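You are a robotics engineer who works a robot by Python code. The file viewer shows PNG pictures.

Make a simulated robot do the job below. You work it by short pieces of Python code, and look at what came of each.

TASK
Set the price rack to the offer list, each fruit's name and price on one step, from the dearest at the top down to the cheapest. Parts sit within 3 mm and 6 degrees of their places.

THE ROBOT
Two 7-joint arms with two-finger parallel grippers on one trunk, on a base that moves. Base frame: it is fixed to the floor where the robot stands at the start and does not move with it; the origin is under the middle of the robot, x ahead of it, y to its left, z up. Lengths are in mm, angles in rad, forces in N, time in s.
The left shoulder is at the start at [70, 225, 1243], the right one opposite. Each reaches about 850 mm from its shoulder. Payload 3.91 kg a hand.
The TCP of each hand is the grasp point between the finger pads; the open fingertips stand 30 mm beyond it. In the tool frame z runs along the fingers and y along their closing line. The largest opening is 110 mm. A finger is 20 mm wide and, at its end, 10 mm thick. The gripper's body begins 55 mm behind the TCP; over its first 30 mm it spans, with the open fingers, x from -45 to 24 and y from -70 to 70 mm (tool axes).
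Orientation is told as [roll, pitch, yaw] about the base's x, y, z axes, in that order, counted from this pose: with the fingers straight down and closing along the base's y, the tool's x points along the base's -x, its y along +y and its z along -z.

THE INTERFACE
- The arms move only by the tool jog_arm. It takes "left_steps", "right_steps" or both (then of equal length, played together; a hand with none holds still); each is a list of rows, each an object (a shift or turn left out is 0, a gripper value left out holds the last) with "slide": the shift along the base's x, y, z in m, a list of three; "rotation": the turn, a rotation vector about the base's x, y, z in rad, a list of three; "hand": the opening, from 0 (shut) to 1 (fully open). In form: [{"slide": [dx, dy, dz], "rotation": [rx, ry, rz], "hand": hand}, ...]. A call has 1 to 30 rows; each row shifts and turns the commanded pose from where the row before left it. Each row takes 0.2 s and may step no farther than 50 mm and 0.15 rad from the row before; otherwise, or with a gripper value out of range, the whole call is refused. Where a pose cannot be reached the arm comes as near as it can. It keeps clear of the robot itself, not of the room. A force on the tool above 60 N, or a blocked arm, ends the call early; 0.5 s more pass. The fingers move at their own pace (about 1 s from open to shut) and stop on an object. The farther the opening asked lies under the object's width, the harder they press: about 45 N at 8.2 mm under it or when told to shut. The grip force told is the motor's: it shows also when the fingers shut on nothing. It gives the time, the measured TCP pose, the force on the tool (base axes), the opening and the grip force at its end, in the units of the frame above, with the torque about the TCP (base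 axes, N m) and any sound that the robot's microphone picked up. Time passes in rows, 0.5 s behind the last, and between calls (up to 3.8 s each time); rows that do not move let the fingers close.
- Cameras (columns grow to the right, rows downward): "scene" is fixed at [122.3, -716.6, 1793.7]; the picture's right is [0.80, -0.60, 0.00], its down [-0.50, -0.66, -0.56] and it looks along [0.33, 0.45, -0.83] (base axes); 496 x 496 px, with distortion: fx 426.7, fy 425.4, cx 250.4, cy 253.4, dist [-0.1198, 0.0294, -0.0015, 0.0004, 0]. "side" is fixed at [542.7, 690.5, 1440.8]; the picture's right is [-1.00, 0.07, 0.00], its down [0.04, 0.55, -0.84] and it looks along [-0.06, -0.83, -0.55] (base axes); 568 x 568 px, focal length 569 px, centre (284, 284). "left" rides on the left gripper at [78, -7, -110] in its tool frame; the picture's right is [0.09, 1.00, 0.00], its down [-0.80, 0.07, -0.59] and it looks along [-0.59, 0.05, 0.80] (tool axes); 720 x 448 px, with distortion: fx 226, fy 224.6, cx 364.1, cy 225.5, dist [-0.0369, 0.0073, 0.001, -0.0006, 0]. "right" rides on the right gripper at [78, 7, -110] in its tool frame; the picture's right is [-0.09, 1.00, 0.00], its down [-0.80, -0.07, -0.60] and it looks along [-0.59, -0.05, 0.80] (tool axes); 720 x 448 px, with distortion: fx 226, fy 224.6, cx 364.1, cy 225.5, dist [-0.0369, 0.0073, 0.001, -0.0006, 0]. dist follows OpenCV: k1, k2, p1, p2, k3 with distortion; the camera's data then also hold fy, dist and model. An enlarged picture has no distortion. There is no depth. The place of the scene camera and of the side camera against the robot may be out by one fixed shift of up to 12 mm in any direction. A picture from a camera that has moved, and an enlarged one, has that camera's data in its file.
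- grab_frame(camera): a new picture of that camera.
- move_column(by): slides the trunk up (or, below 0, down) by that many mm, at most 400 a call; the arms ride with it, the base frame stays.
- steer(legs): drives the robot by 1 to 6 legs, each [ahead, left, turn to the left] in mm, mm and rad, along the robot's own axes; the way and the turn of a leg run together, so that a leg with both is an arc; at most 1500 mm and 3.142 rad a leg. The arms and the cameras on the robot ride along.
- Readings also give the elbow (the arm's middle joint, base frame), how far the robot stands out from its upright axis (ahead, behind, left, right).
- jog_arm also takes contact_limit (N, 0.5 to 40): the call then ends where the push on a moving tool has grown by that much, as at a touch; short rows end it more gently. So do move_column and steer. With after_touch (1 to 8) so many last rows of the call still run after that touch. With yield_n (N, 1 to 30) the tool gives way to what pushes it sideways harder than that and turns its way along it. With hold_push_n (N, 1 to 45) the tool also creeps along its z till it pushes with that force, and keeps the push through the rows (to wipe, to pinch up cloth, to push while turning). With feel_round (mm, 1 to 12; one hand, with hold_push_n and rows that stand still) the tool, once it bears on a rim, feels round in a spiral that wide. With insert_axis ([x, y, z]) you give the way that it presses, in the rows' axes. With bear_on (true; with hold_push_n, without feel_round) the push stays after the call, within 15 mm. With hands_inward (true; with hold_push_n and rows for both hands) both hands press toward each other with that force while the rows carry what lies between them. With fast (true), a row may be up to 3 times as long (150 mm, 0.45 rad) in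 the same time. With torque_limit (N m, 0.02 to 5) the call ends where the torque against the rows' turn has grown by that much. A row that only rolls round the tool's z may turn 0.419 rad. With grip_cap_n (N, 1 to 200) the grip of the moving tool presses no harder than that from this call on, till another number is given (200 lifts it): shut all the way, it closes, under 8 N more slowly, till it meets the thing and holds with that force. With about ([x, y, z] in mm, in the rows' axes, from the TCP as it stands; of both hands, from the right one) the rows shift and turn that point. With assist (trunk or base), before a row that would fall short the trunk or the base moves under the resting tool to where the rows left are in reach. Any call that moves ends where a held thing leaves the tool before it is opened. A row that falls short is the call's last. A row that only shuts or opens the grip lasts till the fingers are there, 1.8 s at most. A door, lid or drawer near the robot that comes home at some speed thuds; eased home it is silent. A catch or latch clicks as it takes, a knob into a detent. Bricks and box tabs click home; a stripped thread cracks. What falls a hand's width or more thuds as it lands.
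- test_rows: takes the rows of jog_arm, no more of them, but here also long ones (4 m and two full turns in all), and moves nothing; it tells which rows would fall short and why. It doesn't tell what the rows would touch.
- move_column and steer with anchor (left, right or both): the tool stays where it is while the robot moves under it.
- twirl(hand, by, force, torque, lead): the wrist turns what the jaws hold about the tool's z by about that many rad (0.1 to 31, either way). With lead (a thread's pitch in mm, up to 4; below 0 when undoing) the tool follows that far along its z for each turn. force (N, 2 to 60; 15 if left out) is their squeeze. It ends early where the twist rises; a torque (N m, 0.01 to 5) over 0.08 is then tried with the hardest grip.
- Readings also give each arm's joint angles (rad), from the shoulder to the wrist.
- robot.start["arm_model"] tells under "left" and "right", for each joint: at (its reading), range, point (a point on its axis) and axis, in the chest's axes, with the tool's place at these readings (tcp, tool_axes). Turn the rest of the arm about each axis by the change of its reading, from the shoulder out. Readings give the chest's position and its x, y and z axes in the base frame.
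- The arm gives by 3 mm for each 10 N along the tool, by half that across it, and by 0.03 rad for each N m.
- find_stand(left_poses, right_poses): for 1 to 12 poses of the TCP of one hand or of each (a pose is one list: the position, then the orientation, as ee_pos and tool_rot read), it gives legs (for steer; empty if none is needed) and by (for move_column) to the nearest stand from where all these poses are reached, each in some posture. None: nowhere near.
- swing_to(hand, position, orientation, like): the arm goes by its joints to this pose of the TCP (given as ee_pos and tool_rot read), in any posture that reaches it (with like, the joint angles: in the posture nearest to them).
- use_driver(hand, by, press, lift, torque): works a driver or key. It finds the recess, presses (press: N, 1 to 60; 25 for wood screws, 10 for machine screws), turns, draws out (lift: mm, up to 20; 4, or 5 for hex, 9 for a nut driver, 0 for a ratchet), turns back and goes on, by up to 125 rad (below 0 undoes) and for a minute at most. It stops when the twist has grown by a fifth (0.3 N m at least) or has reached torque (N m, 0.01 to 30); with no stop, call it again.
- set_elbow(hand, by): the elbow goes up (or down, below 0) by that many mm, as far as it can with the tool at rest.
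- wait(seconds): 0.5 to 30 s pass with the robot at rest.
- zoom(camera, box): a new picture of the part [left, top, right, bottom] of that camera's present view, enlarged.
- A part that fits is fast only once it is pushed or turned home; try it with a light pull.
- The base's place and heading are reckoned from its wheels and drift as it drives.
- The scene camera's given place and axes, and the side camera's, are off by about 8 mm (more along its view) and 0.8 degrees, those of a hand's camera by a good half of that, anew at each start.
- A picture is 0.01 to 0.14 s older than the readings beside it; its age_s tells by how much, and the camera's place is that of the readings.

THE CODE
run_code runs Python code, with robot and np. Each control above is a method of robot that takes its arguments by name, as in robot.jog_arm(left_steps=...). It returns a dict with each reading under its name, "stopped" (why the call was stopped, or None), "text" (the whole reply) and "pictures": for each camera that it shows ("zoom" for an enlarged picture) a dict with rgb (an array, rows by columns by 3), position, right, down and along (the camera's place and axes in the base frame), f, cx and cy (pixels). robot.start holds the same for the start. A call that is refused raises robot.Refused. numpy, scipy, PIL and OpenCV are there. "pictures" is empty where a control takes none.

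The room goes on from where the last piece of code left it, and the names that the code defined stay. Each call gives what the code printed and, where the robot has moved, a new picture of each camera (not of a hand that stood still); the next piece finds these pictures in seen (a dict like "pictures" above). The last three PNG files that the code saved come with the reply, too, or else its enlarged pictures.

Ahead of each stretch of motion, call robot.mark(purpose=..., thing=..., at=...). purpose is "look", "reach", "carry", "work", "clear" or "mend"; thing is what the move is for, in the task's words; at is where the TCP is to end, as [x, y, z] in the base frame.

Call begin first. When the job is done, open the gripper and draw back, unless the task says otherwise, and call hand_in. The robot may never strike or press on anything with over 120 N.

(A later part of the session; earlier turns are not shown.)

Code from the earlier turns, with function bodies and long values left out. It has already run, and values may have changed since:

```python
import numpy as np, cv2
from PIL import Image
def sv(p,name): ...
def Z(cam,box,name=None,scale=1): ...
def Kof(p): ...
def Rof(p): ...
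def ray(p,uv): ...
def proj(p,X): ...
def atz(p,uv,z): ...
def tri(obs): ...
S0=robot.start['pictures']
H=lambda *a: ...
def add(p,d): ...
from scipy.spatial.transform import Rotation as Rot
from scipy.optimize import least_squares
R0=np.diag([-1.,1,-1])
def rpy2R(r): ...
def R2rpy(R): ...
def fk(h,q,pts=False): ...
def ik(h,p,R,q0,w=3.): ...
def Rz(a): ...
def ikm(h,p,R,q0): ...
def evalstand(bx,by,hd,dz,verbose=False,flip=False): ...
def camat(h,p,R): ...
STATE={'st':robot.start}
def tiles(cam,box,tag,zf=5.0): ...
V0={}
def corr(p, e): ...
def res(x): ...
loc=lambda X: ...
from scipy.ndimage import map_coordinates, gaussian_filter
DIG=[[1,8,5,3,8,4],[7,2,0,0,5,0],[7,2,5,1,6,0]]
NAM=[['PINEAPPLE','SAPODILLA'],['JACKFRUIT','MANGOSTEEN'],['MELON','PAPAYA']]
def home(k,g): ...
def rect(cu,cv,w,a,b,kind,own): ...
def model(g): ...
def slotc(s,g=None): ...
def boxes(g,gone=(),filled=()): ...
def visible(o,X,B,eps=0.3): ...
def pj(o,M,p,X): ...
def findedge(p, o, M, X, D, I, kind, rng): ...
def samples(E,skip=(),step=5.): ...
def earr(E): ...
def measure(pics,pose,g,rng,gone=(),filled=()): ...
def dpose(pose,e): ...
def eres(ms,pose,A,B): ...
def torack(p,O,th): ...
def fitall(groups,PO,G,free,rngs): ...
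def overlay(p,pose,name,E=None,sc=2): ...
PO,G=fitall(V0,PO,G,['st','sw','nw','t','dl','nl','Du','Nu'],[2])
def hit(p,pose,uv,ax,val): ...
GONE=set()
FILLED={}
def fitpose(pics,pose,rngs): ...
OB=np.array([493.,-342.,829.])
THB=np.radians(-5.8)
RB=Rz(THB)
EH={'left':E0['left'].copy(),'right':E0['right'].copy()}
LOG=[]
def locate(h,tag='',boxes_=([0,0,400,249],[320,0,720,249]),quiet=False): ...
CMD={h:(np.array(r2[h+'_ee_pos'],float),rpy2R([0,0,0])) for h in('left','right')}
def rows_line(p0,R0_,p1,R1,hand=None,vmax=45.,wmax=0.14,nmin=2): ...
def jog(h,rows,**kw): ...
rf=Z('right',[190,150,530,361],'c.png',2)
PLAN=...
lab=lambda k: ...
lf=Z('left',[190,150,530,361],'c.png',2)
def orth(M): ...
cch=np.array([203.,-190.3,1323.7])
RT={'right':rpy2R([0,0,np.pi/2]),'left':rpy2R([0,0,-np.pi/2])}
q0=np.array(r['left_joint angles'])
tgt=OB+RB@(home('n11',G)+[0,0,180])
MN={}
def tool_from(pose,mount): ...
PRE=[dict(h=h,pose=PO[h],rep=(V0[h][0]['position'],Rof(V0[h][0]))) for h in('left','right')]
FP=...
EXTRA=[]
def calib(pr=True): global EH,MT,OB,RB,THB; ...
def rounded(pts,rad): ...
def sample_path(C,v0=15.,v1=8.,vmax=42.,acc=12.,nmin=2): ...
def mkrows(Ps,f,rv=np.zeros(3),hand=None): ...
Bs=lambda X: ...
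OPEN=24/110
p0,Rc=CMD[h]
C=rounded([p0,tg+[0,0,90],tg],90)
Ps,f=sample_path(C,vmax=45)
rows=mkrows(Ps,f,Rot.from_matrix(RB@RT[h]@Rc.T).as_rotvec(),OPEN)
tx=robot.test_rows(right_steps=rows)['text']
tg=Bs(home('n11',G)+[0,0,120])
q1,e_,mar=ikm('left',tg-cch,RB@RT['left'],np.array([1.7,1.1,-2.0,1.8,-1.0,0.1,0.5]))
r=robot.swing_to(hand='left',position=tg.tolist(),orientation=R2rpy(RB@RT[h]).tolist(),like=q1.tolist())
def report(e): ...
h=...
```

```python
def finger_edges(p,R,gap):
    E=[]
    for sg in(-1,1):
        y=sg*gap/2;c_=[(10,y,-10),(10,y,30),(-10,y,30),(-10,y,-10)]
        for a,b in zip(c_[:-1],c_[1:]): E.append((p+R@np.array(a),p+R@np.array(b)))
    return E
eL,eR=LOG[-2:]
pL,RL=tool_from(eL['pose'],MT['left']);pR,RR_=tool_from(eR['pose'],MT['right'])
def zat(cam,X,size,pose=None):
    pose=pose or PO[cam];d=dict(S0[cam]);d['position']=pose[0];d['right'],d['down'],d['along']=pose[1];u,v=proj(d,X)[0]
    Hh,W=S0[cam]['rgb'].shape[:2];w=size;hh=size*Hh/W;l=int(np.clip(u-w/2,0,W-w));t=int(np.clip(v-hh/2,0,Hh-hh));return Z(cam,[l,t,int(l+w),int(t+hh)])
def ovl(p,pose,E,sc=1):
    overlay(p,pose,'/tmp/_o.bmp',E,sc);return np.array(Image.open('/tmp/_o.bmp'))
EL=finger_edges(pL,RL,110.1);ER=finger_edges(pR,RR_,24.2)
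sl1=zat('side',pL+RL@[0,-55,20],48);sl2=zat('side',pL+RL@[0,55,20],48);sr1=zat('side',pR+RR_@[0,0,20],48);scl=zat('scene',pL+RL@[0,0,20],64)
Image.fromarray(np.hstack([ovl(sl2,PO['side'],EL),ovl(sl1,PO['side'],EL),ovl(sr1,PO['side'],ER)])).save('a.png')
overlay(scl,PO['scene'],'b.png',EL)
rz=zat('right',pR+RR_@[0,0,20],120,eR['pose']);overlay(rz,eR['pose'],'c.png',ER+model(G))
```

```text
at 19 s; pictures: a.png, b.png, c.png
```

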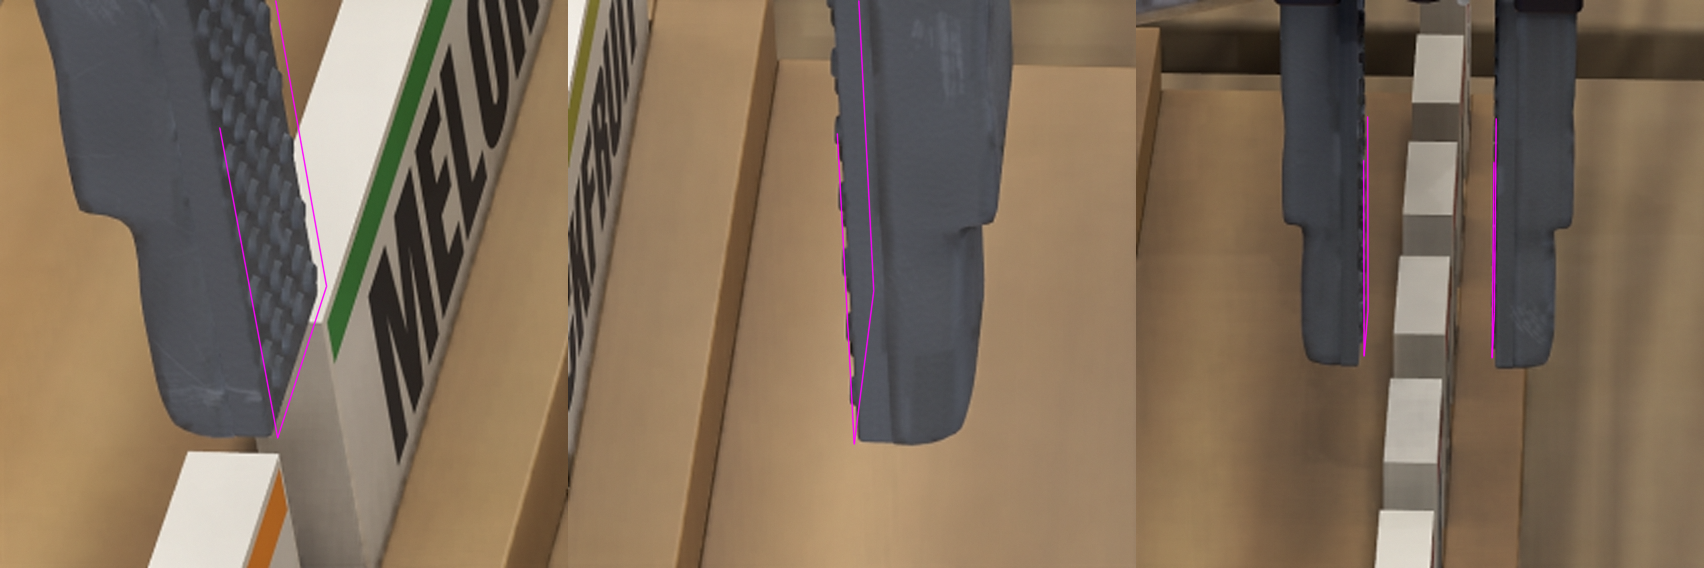

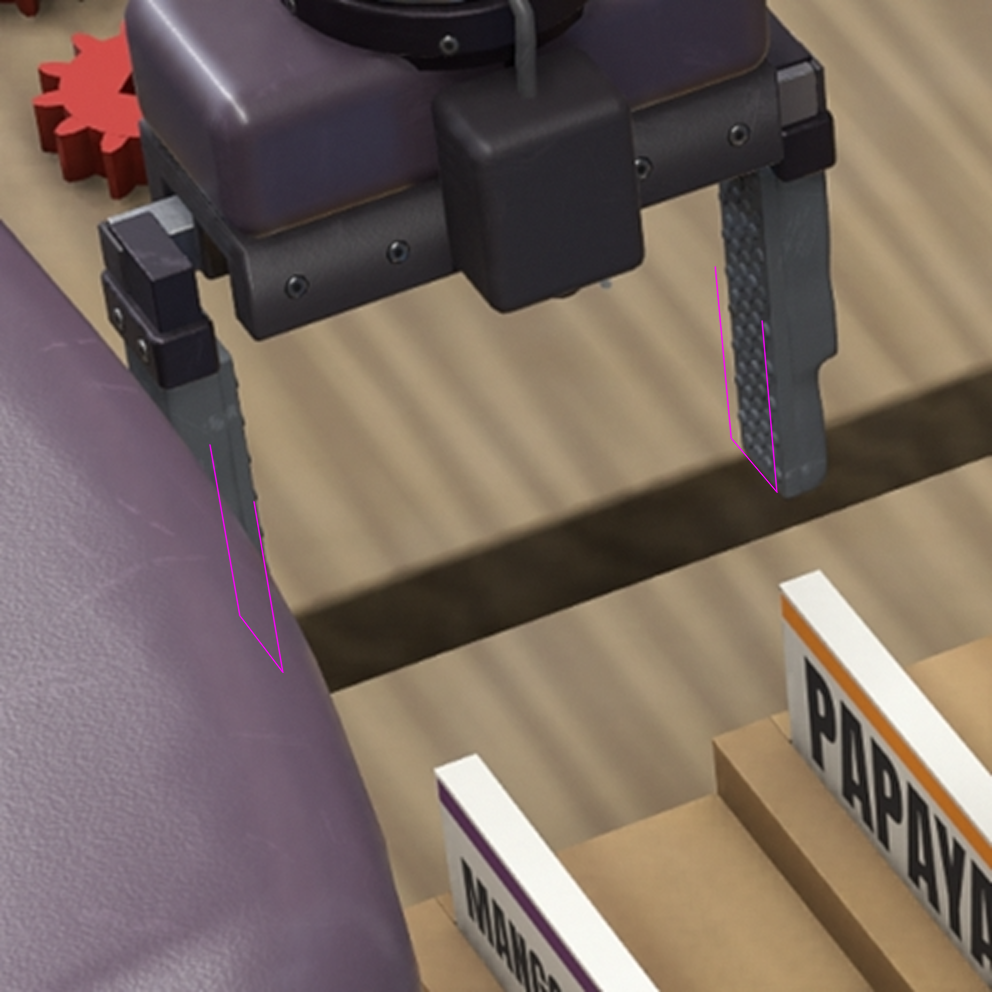

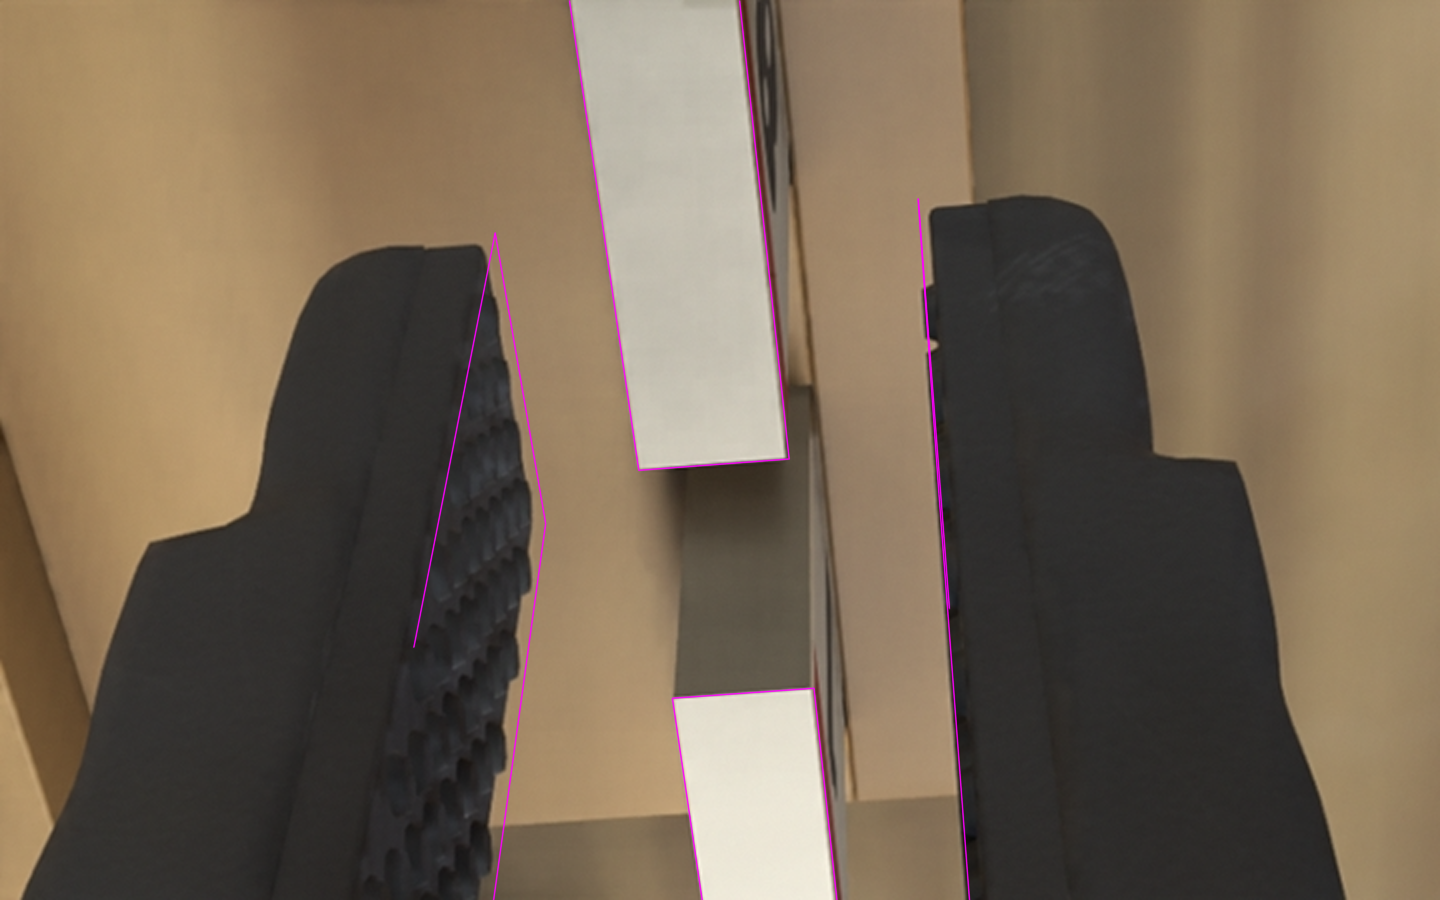

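```python
FO=[ # (hand, log entry or None if hand camera, fixed cam, picture, sx, y, uv)
 ('left',eL,'side',sl2,1,55.05,(274,434)),('left',eL,'side',sl1,1,-55.05,(291,441)),
 ('right',eR,'side',sr1,-1,-12.1,(222,366)),('right',eR,'side',sr1,-1,12.1,(360,368)),
 ('left',eL,'scene',scl,-1,55.05,(389.5,246.5)),('left',eL,'scene',scl,1,55.05,(370,223)),
 ('right',None,None,rz,1,-12.1,(242,122.5)),('right',None,None,rz,1,12.1,(464.5,104.5))]
def calib(pr=True):
    global MT,OB,THB,RB,EH
    def f(x):
        mt={'left':dpose(MN['left'],x[:6]),'right':dpose(MN['right'],x[6:12])};r=list(x[:12]/np.tile([3,3,3,5,5,5],2))
        O=np.array([493,-342,829])+x[12:15];th=np.radians(-5.8)+x[15]/1000
        Op=O+[x[16],x[17],0];thp=th+x[18]/1000
        for e in LOG+PRE:
            o,t_=(O,th) if 'tag' in e else (Op,thp)
            p1,R1=tool_from(e['pose'],mt[e['h']]);p2,R2=tool_from(e['rep'],MN[e['h']])
            r+=list((o+Rz(t_)@p1-p2)/1.5)+list(Rot.from_matrix(Rz(t_)@R1@R2.T).as_rotvec()/0.003)
        hw,tz,sx,sz,ya,yb,bp=x[19:26]+[9.2,30,23,-63,25,45,0.7]
        for h,(p,a,b) in FP.items():
            y=55+bp;X=np.array([[hw,-y,tz],[-hw,-y,tz],[hw,y,tz],[-hw,y,tz],[sx,-yb,sz],[sx,-ya,sz],[sx,ya,sz],[sx,yb,sz]])
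            r+=list(((pj(*mt[h],p,X)[0]-np.array(a+b)/2)/0.5).ravel())
        for h,e,c_,p,s_,y,uv in FO:
            X=np.array([[s_*hw,y+np.sign(y)*bp,tz]])
            if e is None: r+=list((pj(*mt[h],p,X)[0][0]-uv)/0.7)
            else: p1,R1=tool_from(e['pose'],mt[h]);r+=list((pj(*PO[c_],p,p1+X@R1.T)[0][0]-uv)/1.5)
        for fn in EXTRA: r+=list(fn(mt))
        return np.r_[r,x[19]/0.5,x[20]/0.1,x[25]/0.2]
    s=least_squares(f,np.zeros(26));x=s.x
    MT={'left':dpose(MN['left'],x[:6]),'right':dpose(MN['right'],x[6:12])};EH={'left':x[:6],'right':x[6:12]}
    OB=np.array([493,-342,829])+x[12:15];THB=np.radians(-5.8)+x[15]/1000;RB=Rz(THB)
    if pr: print(x,'\nsd',np.sqrt(np.diag(np.linalg.inv(s.jac.T@s.jac))),'\n',OB,np.degrees(THB));n=6*len(LOG+PRE);print(s.fun[12:12+n].reshape(-1,6)*[1.5,1.5,1.5,3,3,3],s.fun[12+n:])
calib();report(eL);report(eR)
```

```text
[  3.58  -0.83   3.17 -10.91   3.08   3.45   4.89  -3.24  -1.99  -4.03   4.62  -1.16  -2.44   2.17   0.14  -0.63  -0.74   0.05   0.47   0.1   -0.
  -0.05  -1.01   0.17   0.87   0.06] 
sd [0.11 0.2  0.17 1.22 0.87 0.72 0.21 0.2  0.16 1.16 1.26 0.78 0.71 0.7  0.59 1.27 1.51 1.28 2.27 0.06 0.1  0.52 0.42 0.23 0.41 0.04] 
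 [ 490.56 -339.83  829.14] -5.836020277026064
[[-0.3  -0.26  0.77  0.12  1.07 -1.58]
 [ 1.19 -0.66 -1.55  1.45  3.3  -0.31]
 [ 0.68 -0.88  0.09 -1.69 -0.78  0.19]
 [-0.94  1.78 -0.14  0.93 -2.32 -0.04]
 [-0.63  0.03  0.58 -0.42 -0.75  0.9 ]
 [-0.21  0.19  0.31 -0.45 -0.13 -0.03]
 [ 0.21 -0.19 -0.06 -1.43 -1.39 -0.23]] [-1.15 -0.96 -0.08 -1.65  0.29 -1.39 -0.64 -0.1   0.49 -1.11 -0.05  0.83 -0.03  0.72 -0.05 -0.98  0.59 -0.29  0.7   1.14  0.81 -0.68  0.19  0.75
  0.07 -0.27  0.09  0.23  0.1  -0.05  0.53  0.64  0.52  0.9   2.91  0.78  0.61 -1.18 -0.71 -1.24  0.98  1.49 -0.17  0.48  0.9   1.08 -0.41  1.26
  0.19 -0.04  0.32]
left hover vis [ 63.29 572.6  166.67] rot [-4.31 -3.99  3.41] | vis-cmd [-1.64  1.59 -0.96] [-4.31 -3.99  3.03] | rep-cmd [-0.52 -0.08 -0.82] [-5.47 -1.78  3.08]
right hover vis [ -22.86 -130.21   80.63] rot [ 0.89 -0.06  0.59] | vis-cmd [-3.07 -0.18  0.01] [ 0.89 -0.06  0.2 ] | rep-cmd [-2.44 -0.15 -0.57] [ 1.22  0.73 -0.7 ]
at 19 s; pictures: none, as the robot has not moved
```

```python
_model0=model
def model(g):
    E=_model0(g)
    for r_ in range(3):
        for cv,L in((-215,336),(505,260)):
            E+=[e[:3]+('wood','tray') for e in rect(2.5+85*r_,cv,-8+15*r_,85,L,'wood','tray')]
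    for k in sorted(GONE): E+=[e[:3]+('woodslot','tray') for e in rect(*(home(k,g)-[0,0,42]),g['st'],g['sw'] if k[0]=='d' else g['nw'],'slot','tray')]
    return E
_boxes0=boxes;OCC=[]
def boxes(g,gone=(),filled=()):
    B=list(_boxes0(g,gone,filled))
    for r_ in range(3):
        for cv,L in((-215,336),(505,260)): B.append(np.array([[-40+85*r_,cv-L/2,-29],[215,cv+L/2,-8+15*r_]]))
    return np.array(B+OCC,float)
def findedge(p,o,M,X,D,I,kind,rng):
    if 'sm' not in p: p['sm']=gaussian_filter(p['rgb'].astype(np.float32),(0.7,0.7,0))
    im=p['sm'];Hh,W=im.shape[:2]
    uv,z=pj(o,M,p,X);tg=pj(o,M,p,X+D*0.5)[0]-uv;tg/=np.linalg.norm(tg,axis=1)[:,None]+1e-12
    n=np.c_[-tg[:,1],tg[:,0]];ii=pj(o,M,p,X+I)[0]-uv;sc=(ii*n).sum(1);n*=np.sign(sc)[:,None];sc=abs(sc)
    ok=(z>20)&(uv[:,0]>rng+5)&(uv[:,0]<W-rng-5)&(uv[:,1]>rng+5)&(uv[:,1]<Hh-rng-5)&((sc>0.35)|(kind=='face'))
    idx=np.where(ok)[0]
    if len(idx)==0: return idx,np.zeros((0,2)),np.zeros((0,2))
    ss=np.arange(-rng-3,rng+3.01,0.25)
    pts=uv[idx,None,None]+ss[None,:,None,None]*n[idx,None,None]+np.array([-2,-1,0,1,2.])[None,None,:,None]*tg[idx,None,None]-0.5
    pr=np.stack([map_coordinates(im[...,ch],[pts[...,1],pts[...,0]],order=1,mode='nearest').mean(2) for ch in range(3)],-1)
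    gr=np.zeros(pr.shape[:2]);gr[:,3:-3]=np.linalg.norm(pr[:,6:]-pr[:,:-6],axis=2)
    ins=np.roll(pr,-9,1);R_,G_,B_=ins[...,0],ins[...,1],ins[...,2]
    blue=(B_>R_+25)&(B_>60);white=(ins.min(2)>110)&(ins.max(2)-ins.min(2)<45);grey=(ins.min(2)>45)&(ins.max(2)-ins.min(2)<35);tan=(R_>B_+25)&(R_>75)
    df=ins-np.roll(pr,9,1);up=df[...,2]>8
    kk=kind[idx][:,None]
    good=np.where(kk=='part',white&up,np.where(kk=='face',grey,np.where(kk=='wood',tan&(gr>22),np.where(kk=='woodslot',tan&(df[...,0]>10),blue&up))))
    g2=gr*good*(abs(ss)<=rng)[None]*(1-0.3*(ss/rng)**2)[None];j=np.clip(g2.argmax(1),4,len(ss)-5);ar=np.arange(len(idx))
    jj=j[:,None]+np.arange(-2,3)[None];j=np.clip(jj[ar,gr[ar[:,None],jj].argmax(1)],4,len(ss)-5)
    a,b,c=gr[ar,j-2],gr[ar,j],gr[ar,j+2];k=(g2.max(1)>14)&(b>=a)&(b>=c)
    off=ss[j]+0.5*0.5*(a-c)/np.minimum(a-2*b+c,-1e-6)
    m=(uv[idx]+off[:,None]*n[idx]-[p['cx'],p['cy']])/p['f']
    return idx[k],m[k],n[idx][k]
HELD={'left':None,'right':None}
def handboxes(gap,k=None):
    # in rack-like axes about the TCP
    g=gap/2;B=[[[g-.5,-11,-31],[g+16,11,60]],[[-g-16,-11,-31],[-g+.5,11,60]],[[-70,-25,54],[70,25,100]],[[-g-20,-14,38],[g+20,14,60]] if gap<15 else [[0,0,70],[1,1,71]]]
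    if k: L=19.5 if k[0]=='d' else 56.5;B.append([[-6,-L,-67],[6,L,-7]])
    return np.array(B,float)
def locate(h,tag='',boxes_=None,quiet=True):
    p=Z(h,[0,0,720,448]);q=corr(p,EH[h]);pose=(RB.T@(q['position']-OB),Rof(q)@RB)
    gap=STATE['st'][h+'_finger_gap'];hb=handboxes(gap,HELD[h]);OCC[:]=list(hb+tool_from(pose,MT[h])[0])
    pose,i1=fitpose([p],pose,[6,3,1.5]);OCC[:]=list(hb+tool_from(pose,MT[h])[0])
    pics=[Z(h,list(b)) for b in (boxes_ or ([0,0,430,268],[290,0,720,268]))]+[Z(h,[215,20,515,207])]
    pose,i2=fitpose(pics,pose,[3,1.5]);OCC[:]=[]
    e=dict(h=h,tag=tag,pose=pose,rep=(p['position'],Rof(p)),pics=[p]+pics,st={k:v for k,v in STATE['st'].items() if k!='pictures'},cmd=tuple(a.copy() for a in CMD[h]),info=i2);LOG.append(e)
    e['tool']=tool_from(pose,MT[h])
    for o in LOG[:-4]:
        for p_ in o['pics']: p_.pop('sm',None)
    report(e);print('   fit',i2)
    assert i2[0]>80 and i2[2]>0.7,'poor fit'
    return e
def rotvec(Ra,Rb): return Rot.from_matrix(Ra@Rb.T).as_rotvec()
def rrows(pts,rad=0,rv=np.zeros(3),hand=None,**kw):
    Ps,f=sample_path(rounded(pts,rad),**kw);return mkrows(Ps@RB.T,f,RB@rv,hand)
h='left';p,R=tool_from(eL['pose'],MT[h]);tg=home('n11',G)+[0,0,8]
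robot.mark(purpose='reach',thing='name MANGOSTEEN',at=Bs(tg).tolist())
r=jog(h,rrows([p,tg],rv=rotvec(RT[h],R),hand=OPEN,vmax=22,v0=12,acc=8))
e=locate(h,'around');overlay(e['pics'][0],e['pose'],'a.png');overlay(e['pics'][3],e['pose'],'b.png',model(G)+finger_edges(*e['tool'],r['left_finger_gap']))
```

```text
left stopped None | pos [614.4, 218.2, 886.4] cmd [614.7 218.9 887.1] rot [-0.004, 0.002, -1.677] F [-0.2, -0.9, -0.4] T [0.03, -0.01, -0.01] gap 24.4 0.2 q [1.52, 1.203, -2.096, 1.637, -1.002, -0.056, 0.318] chest z 1324.4
left around vis [ 65.28 568.87  57.28] rot [ 0.99  3.28 -3.42] | vis-cmd [-1.37  0.47 -0.68] [-3.32 -0.71 -0.39] | rep-cmd [-0.79 -0.34 -1.25] [-4.09  1.07 -0.84]
   fit (324, 0.25, 0.91, [0.12, 0.2, 0.06, 1.21, 0.67, 0.54])
at 21 s; pictures: scene, left, side, a.png, b.png
```

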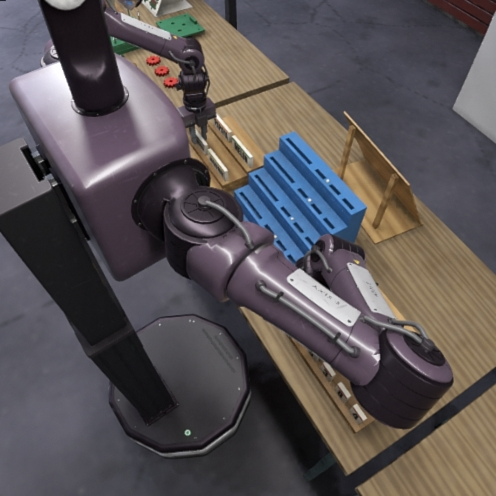

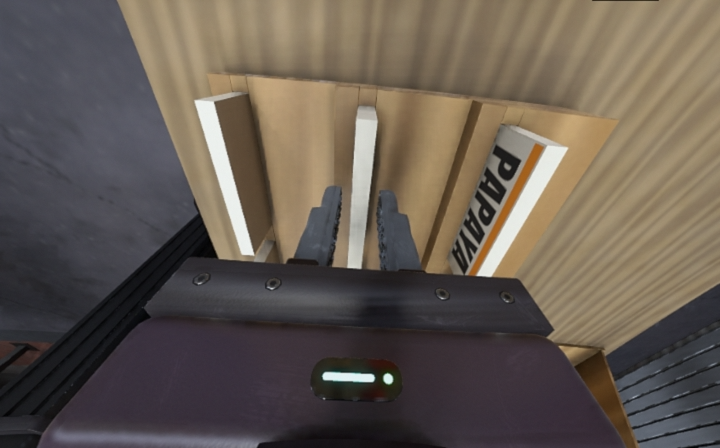

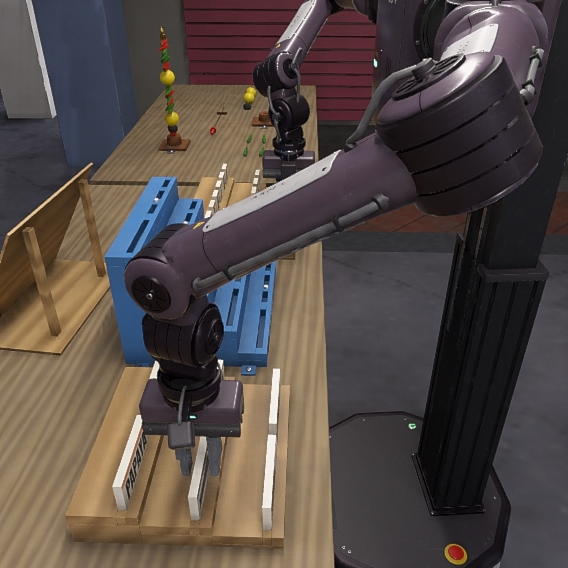

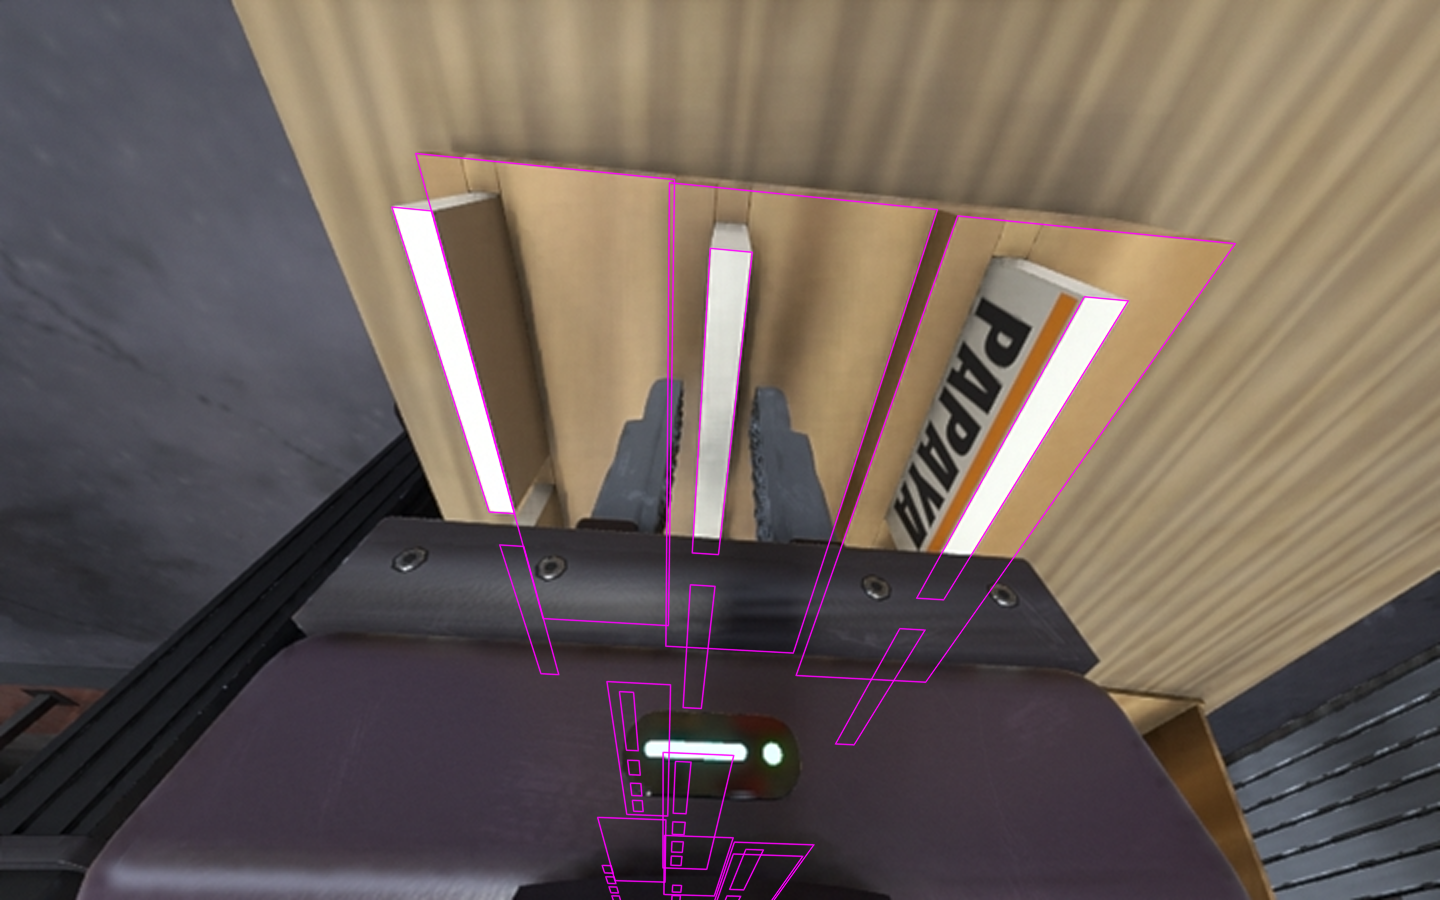

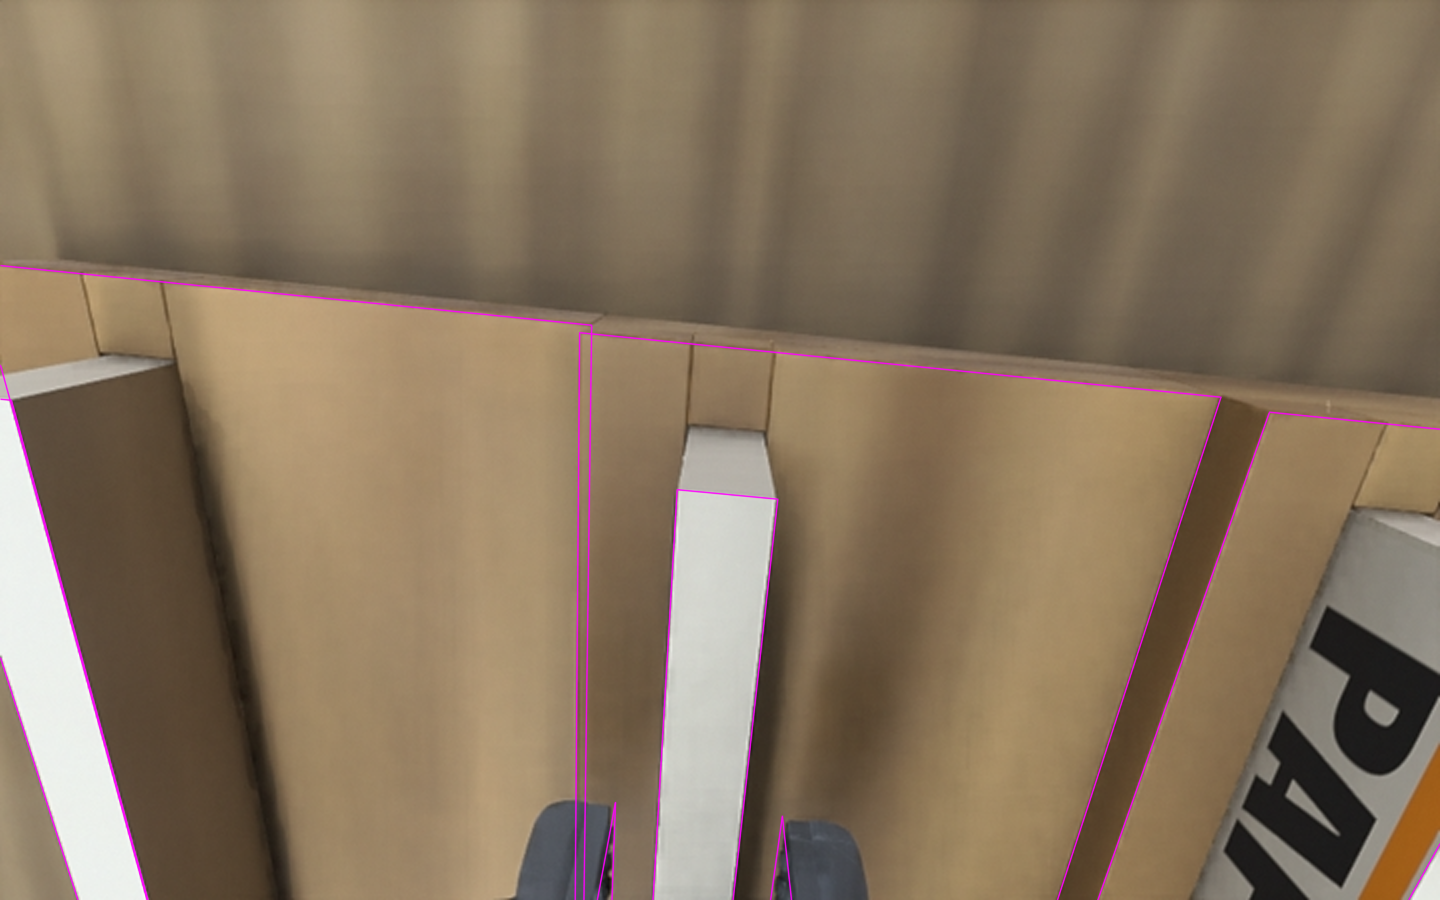

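```python
HP={}
def heldedges(h,k):
    L=(36.15 if k[0]=='d' else 110.15)/2;sg=1 if h=='left' else -1;E=[]
    E+=rect(-0.05,0,0,10.3,2*L,'part','held')
    for u,i in((-5.05,1),(5.05,-1)): E.append((np.array([u,sg*L,0.]),np.array([u,sg*L,-58.]),np.array([i,0,0.]),'face','held'))
    E.append((np.array([-5,sg*L,-58.]),np.array([5,sg*L,-58.]),np.array([0,0,1.]),'face','bottom'))
    return E
def fitheld(h,k,prior,sig,inslot=False,save=None):
    cam=(RT[h]@MT[h][0],MT[h][1]@RT[h].T);sg=1 if h=='left' else -1;L=18 if k[0]=='d' else 55
    pics=[zat(h,prior[:3]+[0,sg*L,-10 if k[0]=='d' else 0],130,cam),zat(h,prior[:3]+[0,-sg*(0 if k[0]=='d' else 5),0],170,cam)]
    E=heldedges(h,k);A,B=earr(E);ei=[];tt=[]
    for i,e in enumerate(E):
        ln=np.linalg.norm(B[i]-A[i]);n=10 if ln<12 else 24;mg=2/ln if ln<12 else 0.08;ei+=[i]*n;tt+=list(np.linspace(mg,1-mg,n))
    ei=np.array(ei);tt=np.array(tt);X0=A[ei]+(B-A)[ei]*tt[:,None]
    keep=visible(cam[0],X0+prior[:3],handboxes(11.6)[:3])&((X0[:,2]>-38)|(not inslot));ei,X0=ei[keep],X0[keep]
    D=(B-A)[ei];D/=np.linalg.norm(D,axis=1)[:,None];I=np.array([e[2] for e in E])[ei];kind=np.array([e[3] for e in E])[ei]
    tf=lambda x,X:X@Rot.from_rotvec(x[3:]/1000).as_matrix().T+x[:3]
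    x=np.array(prior,float)
    for rng in(9,4,2):
        ms=[findedge(p,*cam,tf(x,X0),D,I,kind,rng) for p in pics];ii=np.concatenate([m[0] for m in ms]);mm=np.concatenate([m[1] for m in ms]);nn=np.concatenate([m[2]*p['f'] for m,p in zip(ms,pics)])
        def f(x):
            c=(tf(x,X0[ii])-cam[0])@cam[1].T;r=((c[:,:2]/c[:,2:]-mm)*nn).sum(1);fs=2. if rng>5 else .5
            return np.r_[np.sign(r)*fs*np.sqrt(np.log1p((r/fs)**2)),(x-prior)/sig]
        s=least_squares(f,x);x=s.x
    print('   held',x,'n',np.bincount(ei[ii],minlength=7),'res',round(float(np.median(abs(s.fun[:-6]))),2),'bottom',tf(x,np.array([0,0,-58.])))
    if save: overlay(pics[0],cam,save,[(tf(x,a),tf(x,b)) for a,b in zip(A,B)],sc=1)
    HP[h]=x;HP[h+'n']=np.bincount(ei[ii],minlength=7);return x
def grip(h,k,e):
    p,R=e['tool'];d=home(k,G)+[0,0,8]-p;rv=rotvec(RT[h],R)
    assert abs(d[0])<5 and abs(d[1])<6 and abs(d[2])<4
    if abs(d[1])<1.5: d[1]=0
    if abs(d[2])<1.5: d[2]=0
    rows=[dict(slide=(RB@d/1000).tolist(),rotation=(RB@rv).tolist(),**({'hand':0} if abs(d[0])<1 else {})),dict(hand=0)]
    r=jog(h,rows,grip_cap_n=25);GONE.add(k);HELD[h]=k
    e=locate(h,'gripped');p,R=e['tool'];Q_=R@RT[h].T
    prior=np.r_[Q_.T@(home(k,G)-p),Rot.from_matrix(Q_.T).as_rotvec()*1000];print('   prior',prior)
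    fitheld(h,k,prior,np.array([1,.3,.15,3,10,10]),True,'c.png');return e
e=grip('left','n11',e)
```

```text
left stopped None | pos [614.3, 218.7, 886.8] cmd [614.4 218.9 887.1] rot [-0.002, 0.005, -1.669] F [-0.5, 0.1, 1.3] T [-0.05, 0.01, -0.02] gap 9.3 26.1 q [1.52, 1.204, -2.094, 1.639, -1.004, -0.063, 0.326] chest z 1324.4
left gripped vis [ 65.52 566.77  57.68] rot [11.14  2.33 -2.07] | vis-cmd [-0.85 -1.63 -0.28] [ 7.82  1.62 -2.47] | rep-cmd [-0.08 -1.04 -0.56] [2.35 2.26 4.35]
   fit (237, 0.35, 0.68, [0.33, 0.29, 0.09, 1.72, 1.49, 1.05])
Traceback (most recent call last):
  File "code27", line 39, in <module>
    e=grip('left','n11',e)
  File "code27", line 36, in grip
    e=locate(h,'gripped');p,R=e['tool'];Q_=R@RT[h].T
  File "code26", line 56, in locate
    assert i2[0]>80 and i2[2]>0.7,'poor fit'
           ^^^^^^^^^^^^^^^^^^^^^^
AssertionError: poor fit
at 22 s; pictures: scene, left, side, 112_zoom.png, 113_zoom.png, 114_zoom.png
```

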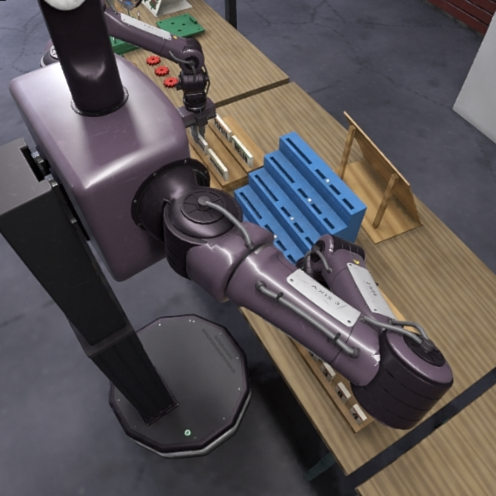

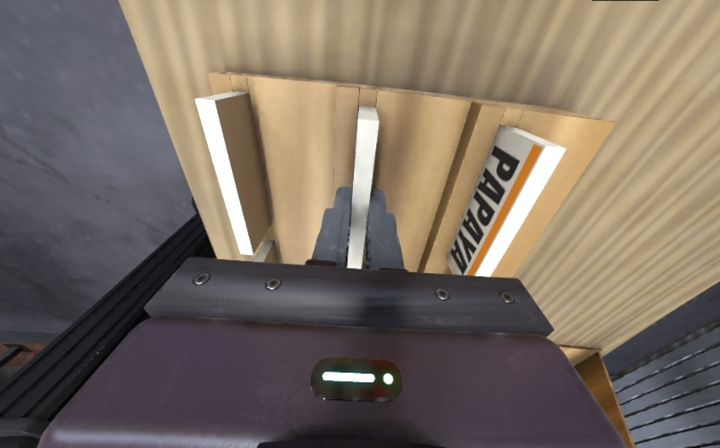

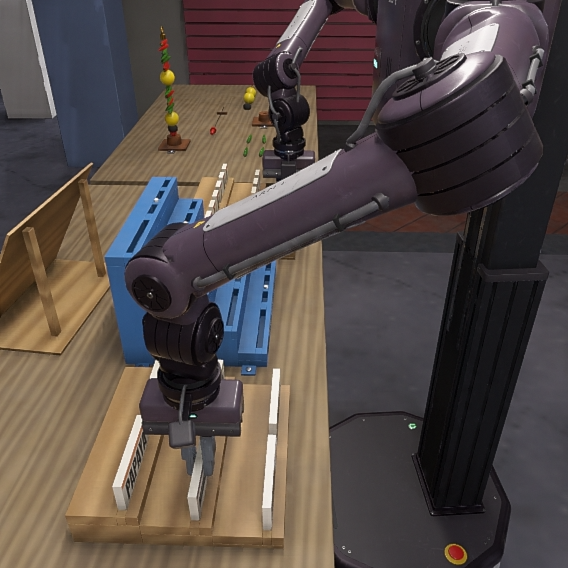

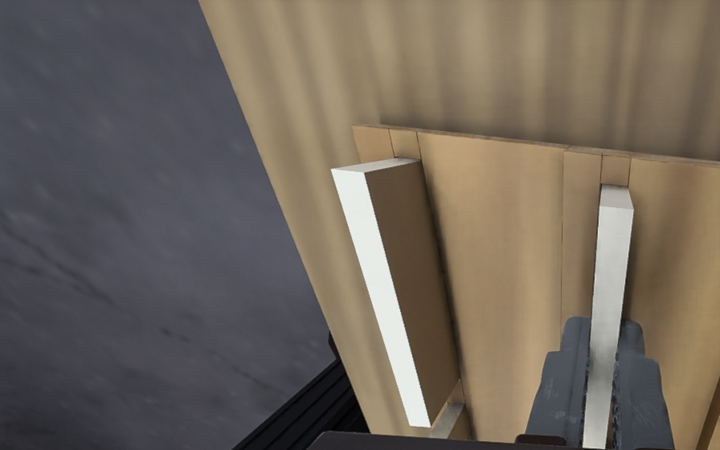

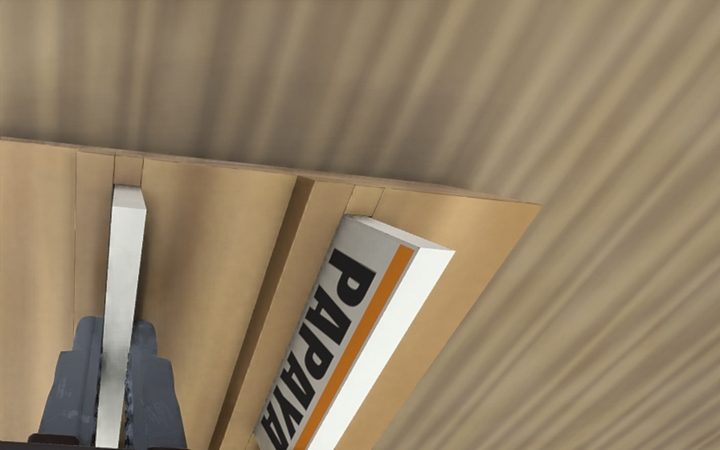

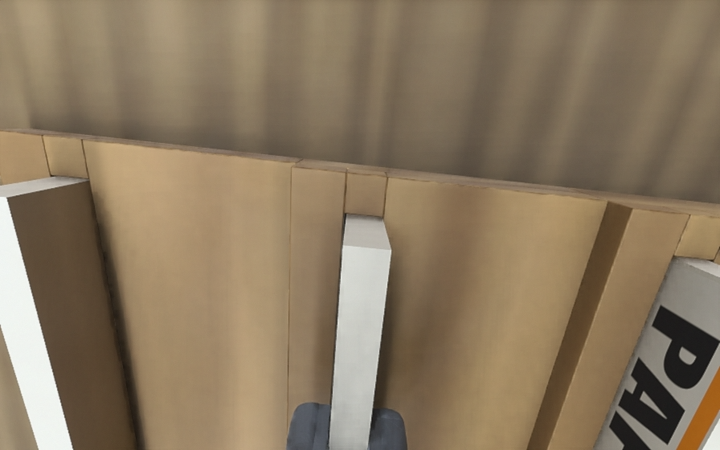

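```python
def byedge(e,pics=None,rng=2.5):
    E=model(G);A,B=earr(E);OCC[:]=list(handboxes(e['st'][e['h']+'_finger_gap'],HELD[e['h']])+e['tool'][0]);ms=measure(pics or e['pics'][1:],e['pose'],G,rng,GONE,FILLED);OCC[:]=[];r=eres(ms,e['pose'],A,B)
    for i in np.unique(ms[0]): print(E[i][4],E[i][3],A[i],B[i],(ms[0]==i).sum(),round(np.median(r[ms[0]==i]),2),round(np.std(r[ms[0]==i]),2))
e=LOG[-1];byedge(e)
z1=zat('left',np.array([150,625,45.]),120,e['pose']);z2=zat('left',np.array([-20,625,15.]),120,e['pose'])
overlay(z1,e['pose'],'a.png');overlay(z2,e['pose'],'b.png')
```

```text
n01 part [-25.18 514.89  34.  ] [-25.18 625.11  34.  ] 28 -0.31 0.15
n01 part [-25.18 625.11  34.  ] [-14.82 625.11  34.  ] 2 -1.54 1.71
n01 part [-14.82 625.11  34.  ] [-14.82 514.89  34.  ] 35 -0.15 0.11
n21 part [144.82 514.89  64.  ] [144.82 625.11  64.  ] 15 -0.76 0.77
n21 part [155.18 625.11  64.  ] [155.18 514.89  64.  ] 15 0.24 0.63
tray wood [-40. 635.  -8.] [ 45. 635.  -8.] 34 -0.49 0.41
tray wood [ 45. 375.   7.] [ 45. 635.   7.] 3 0.13 1.41
tray wood [ 45. 635.   7.] [130. 635.   7.] 44 0.15 0.5
tray wood [130. 635.   7.] [130. 375.   7.] 25 -0.53 0.61
tray wood [130. 375.  22.] [130. 635.  22.] 20 0.08 0.77
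tray wood [130. 635.  22.] [215. 635.  22.] 12 1.41 0.82
tray wood [215. 635.  22.] [215. 375.  22.] 3 -0.23 0.22
tray woodslot [ 59.55 514.6    7.  ] [ 59.55 625.4    7.  ] 3 0.12 0.13
at 22 s; pictures: a.png, b.png
```

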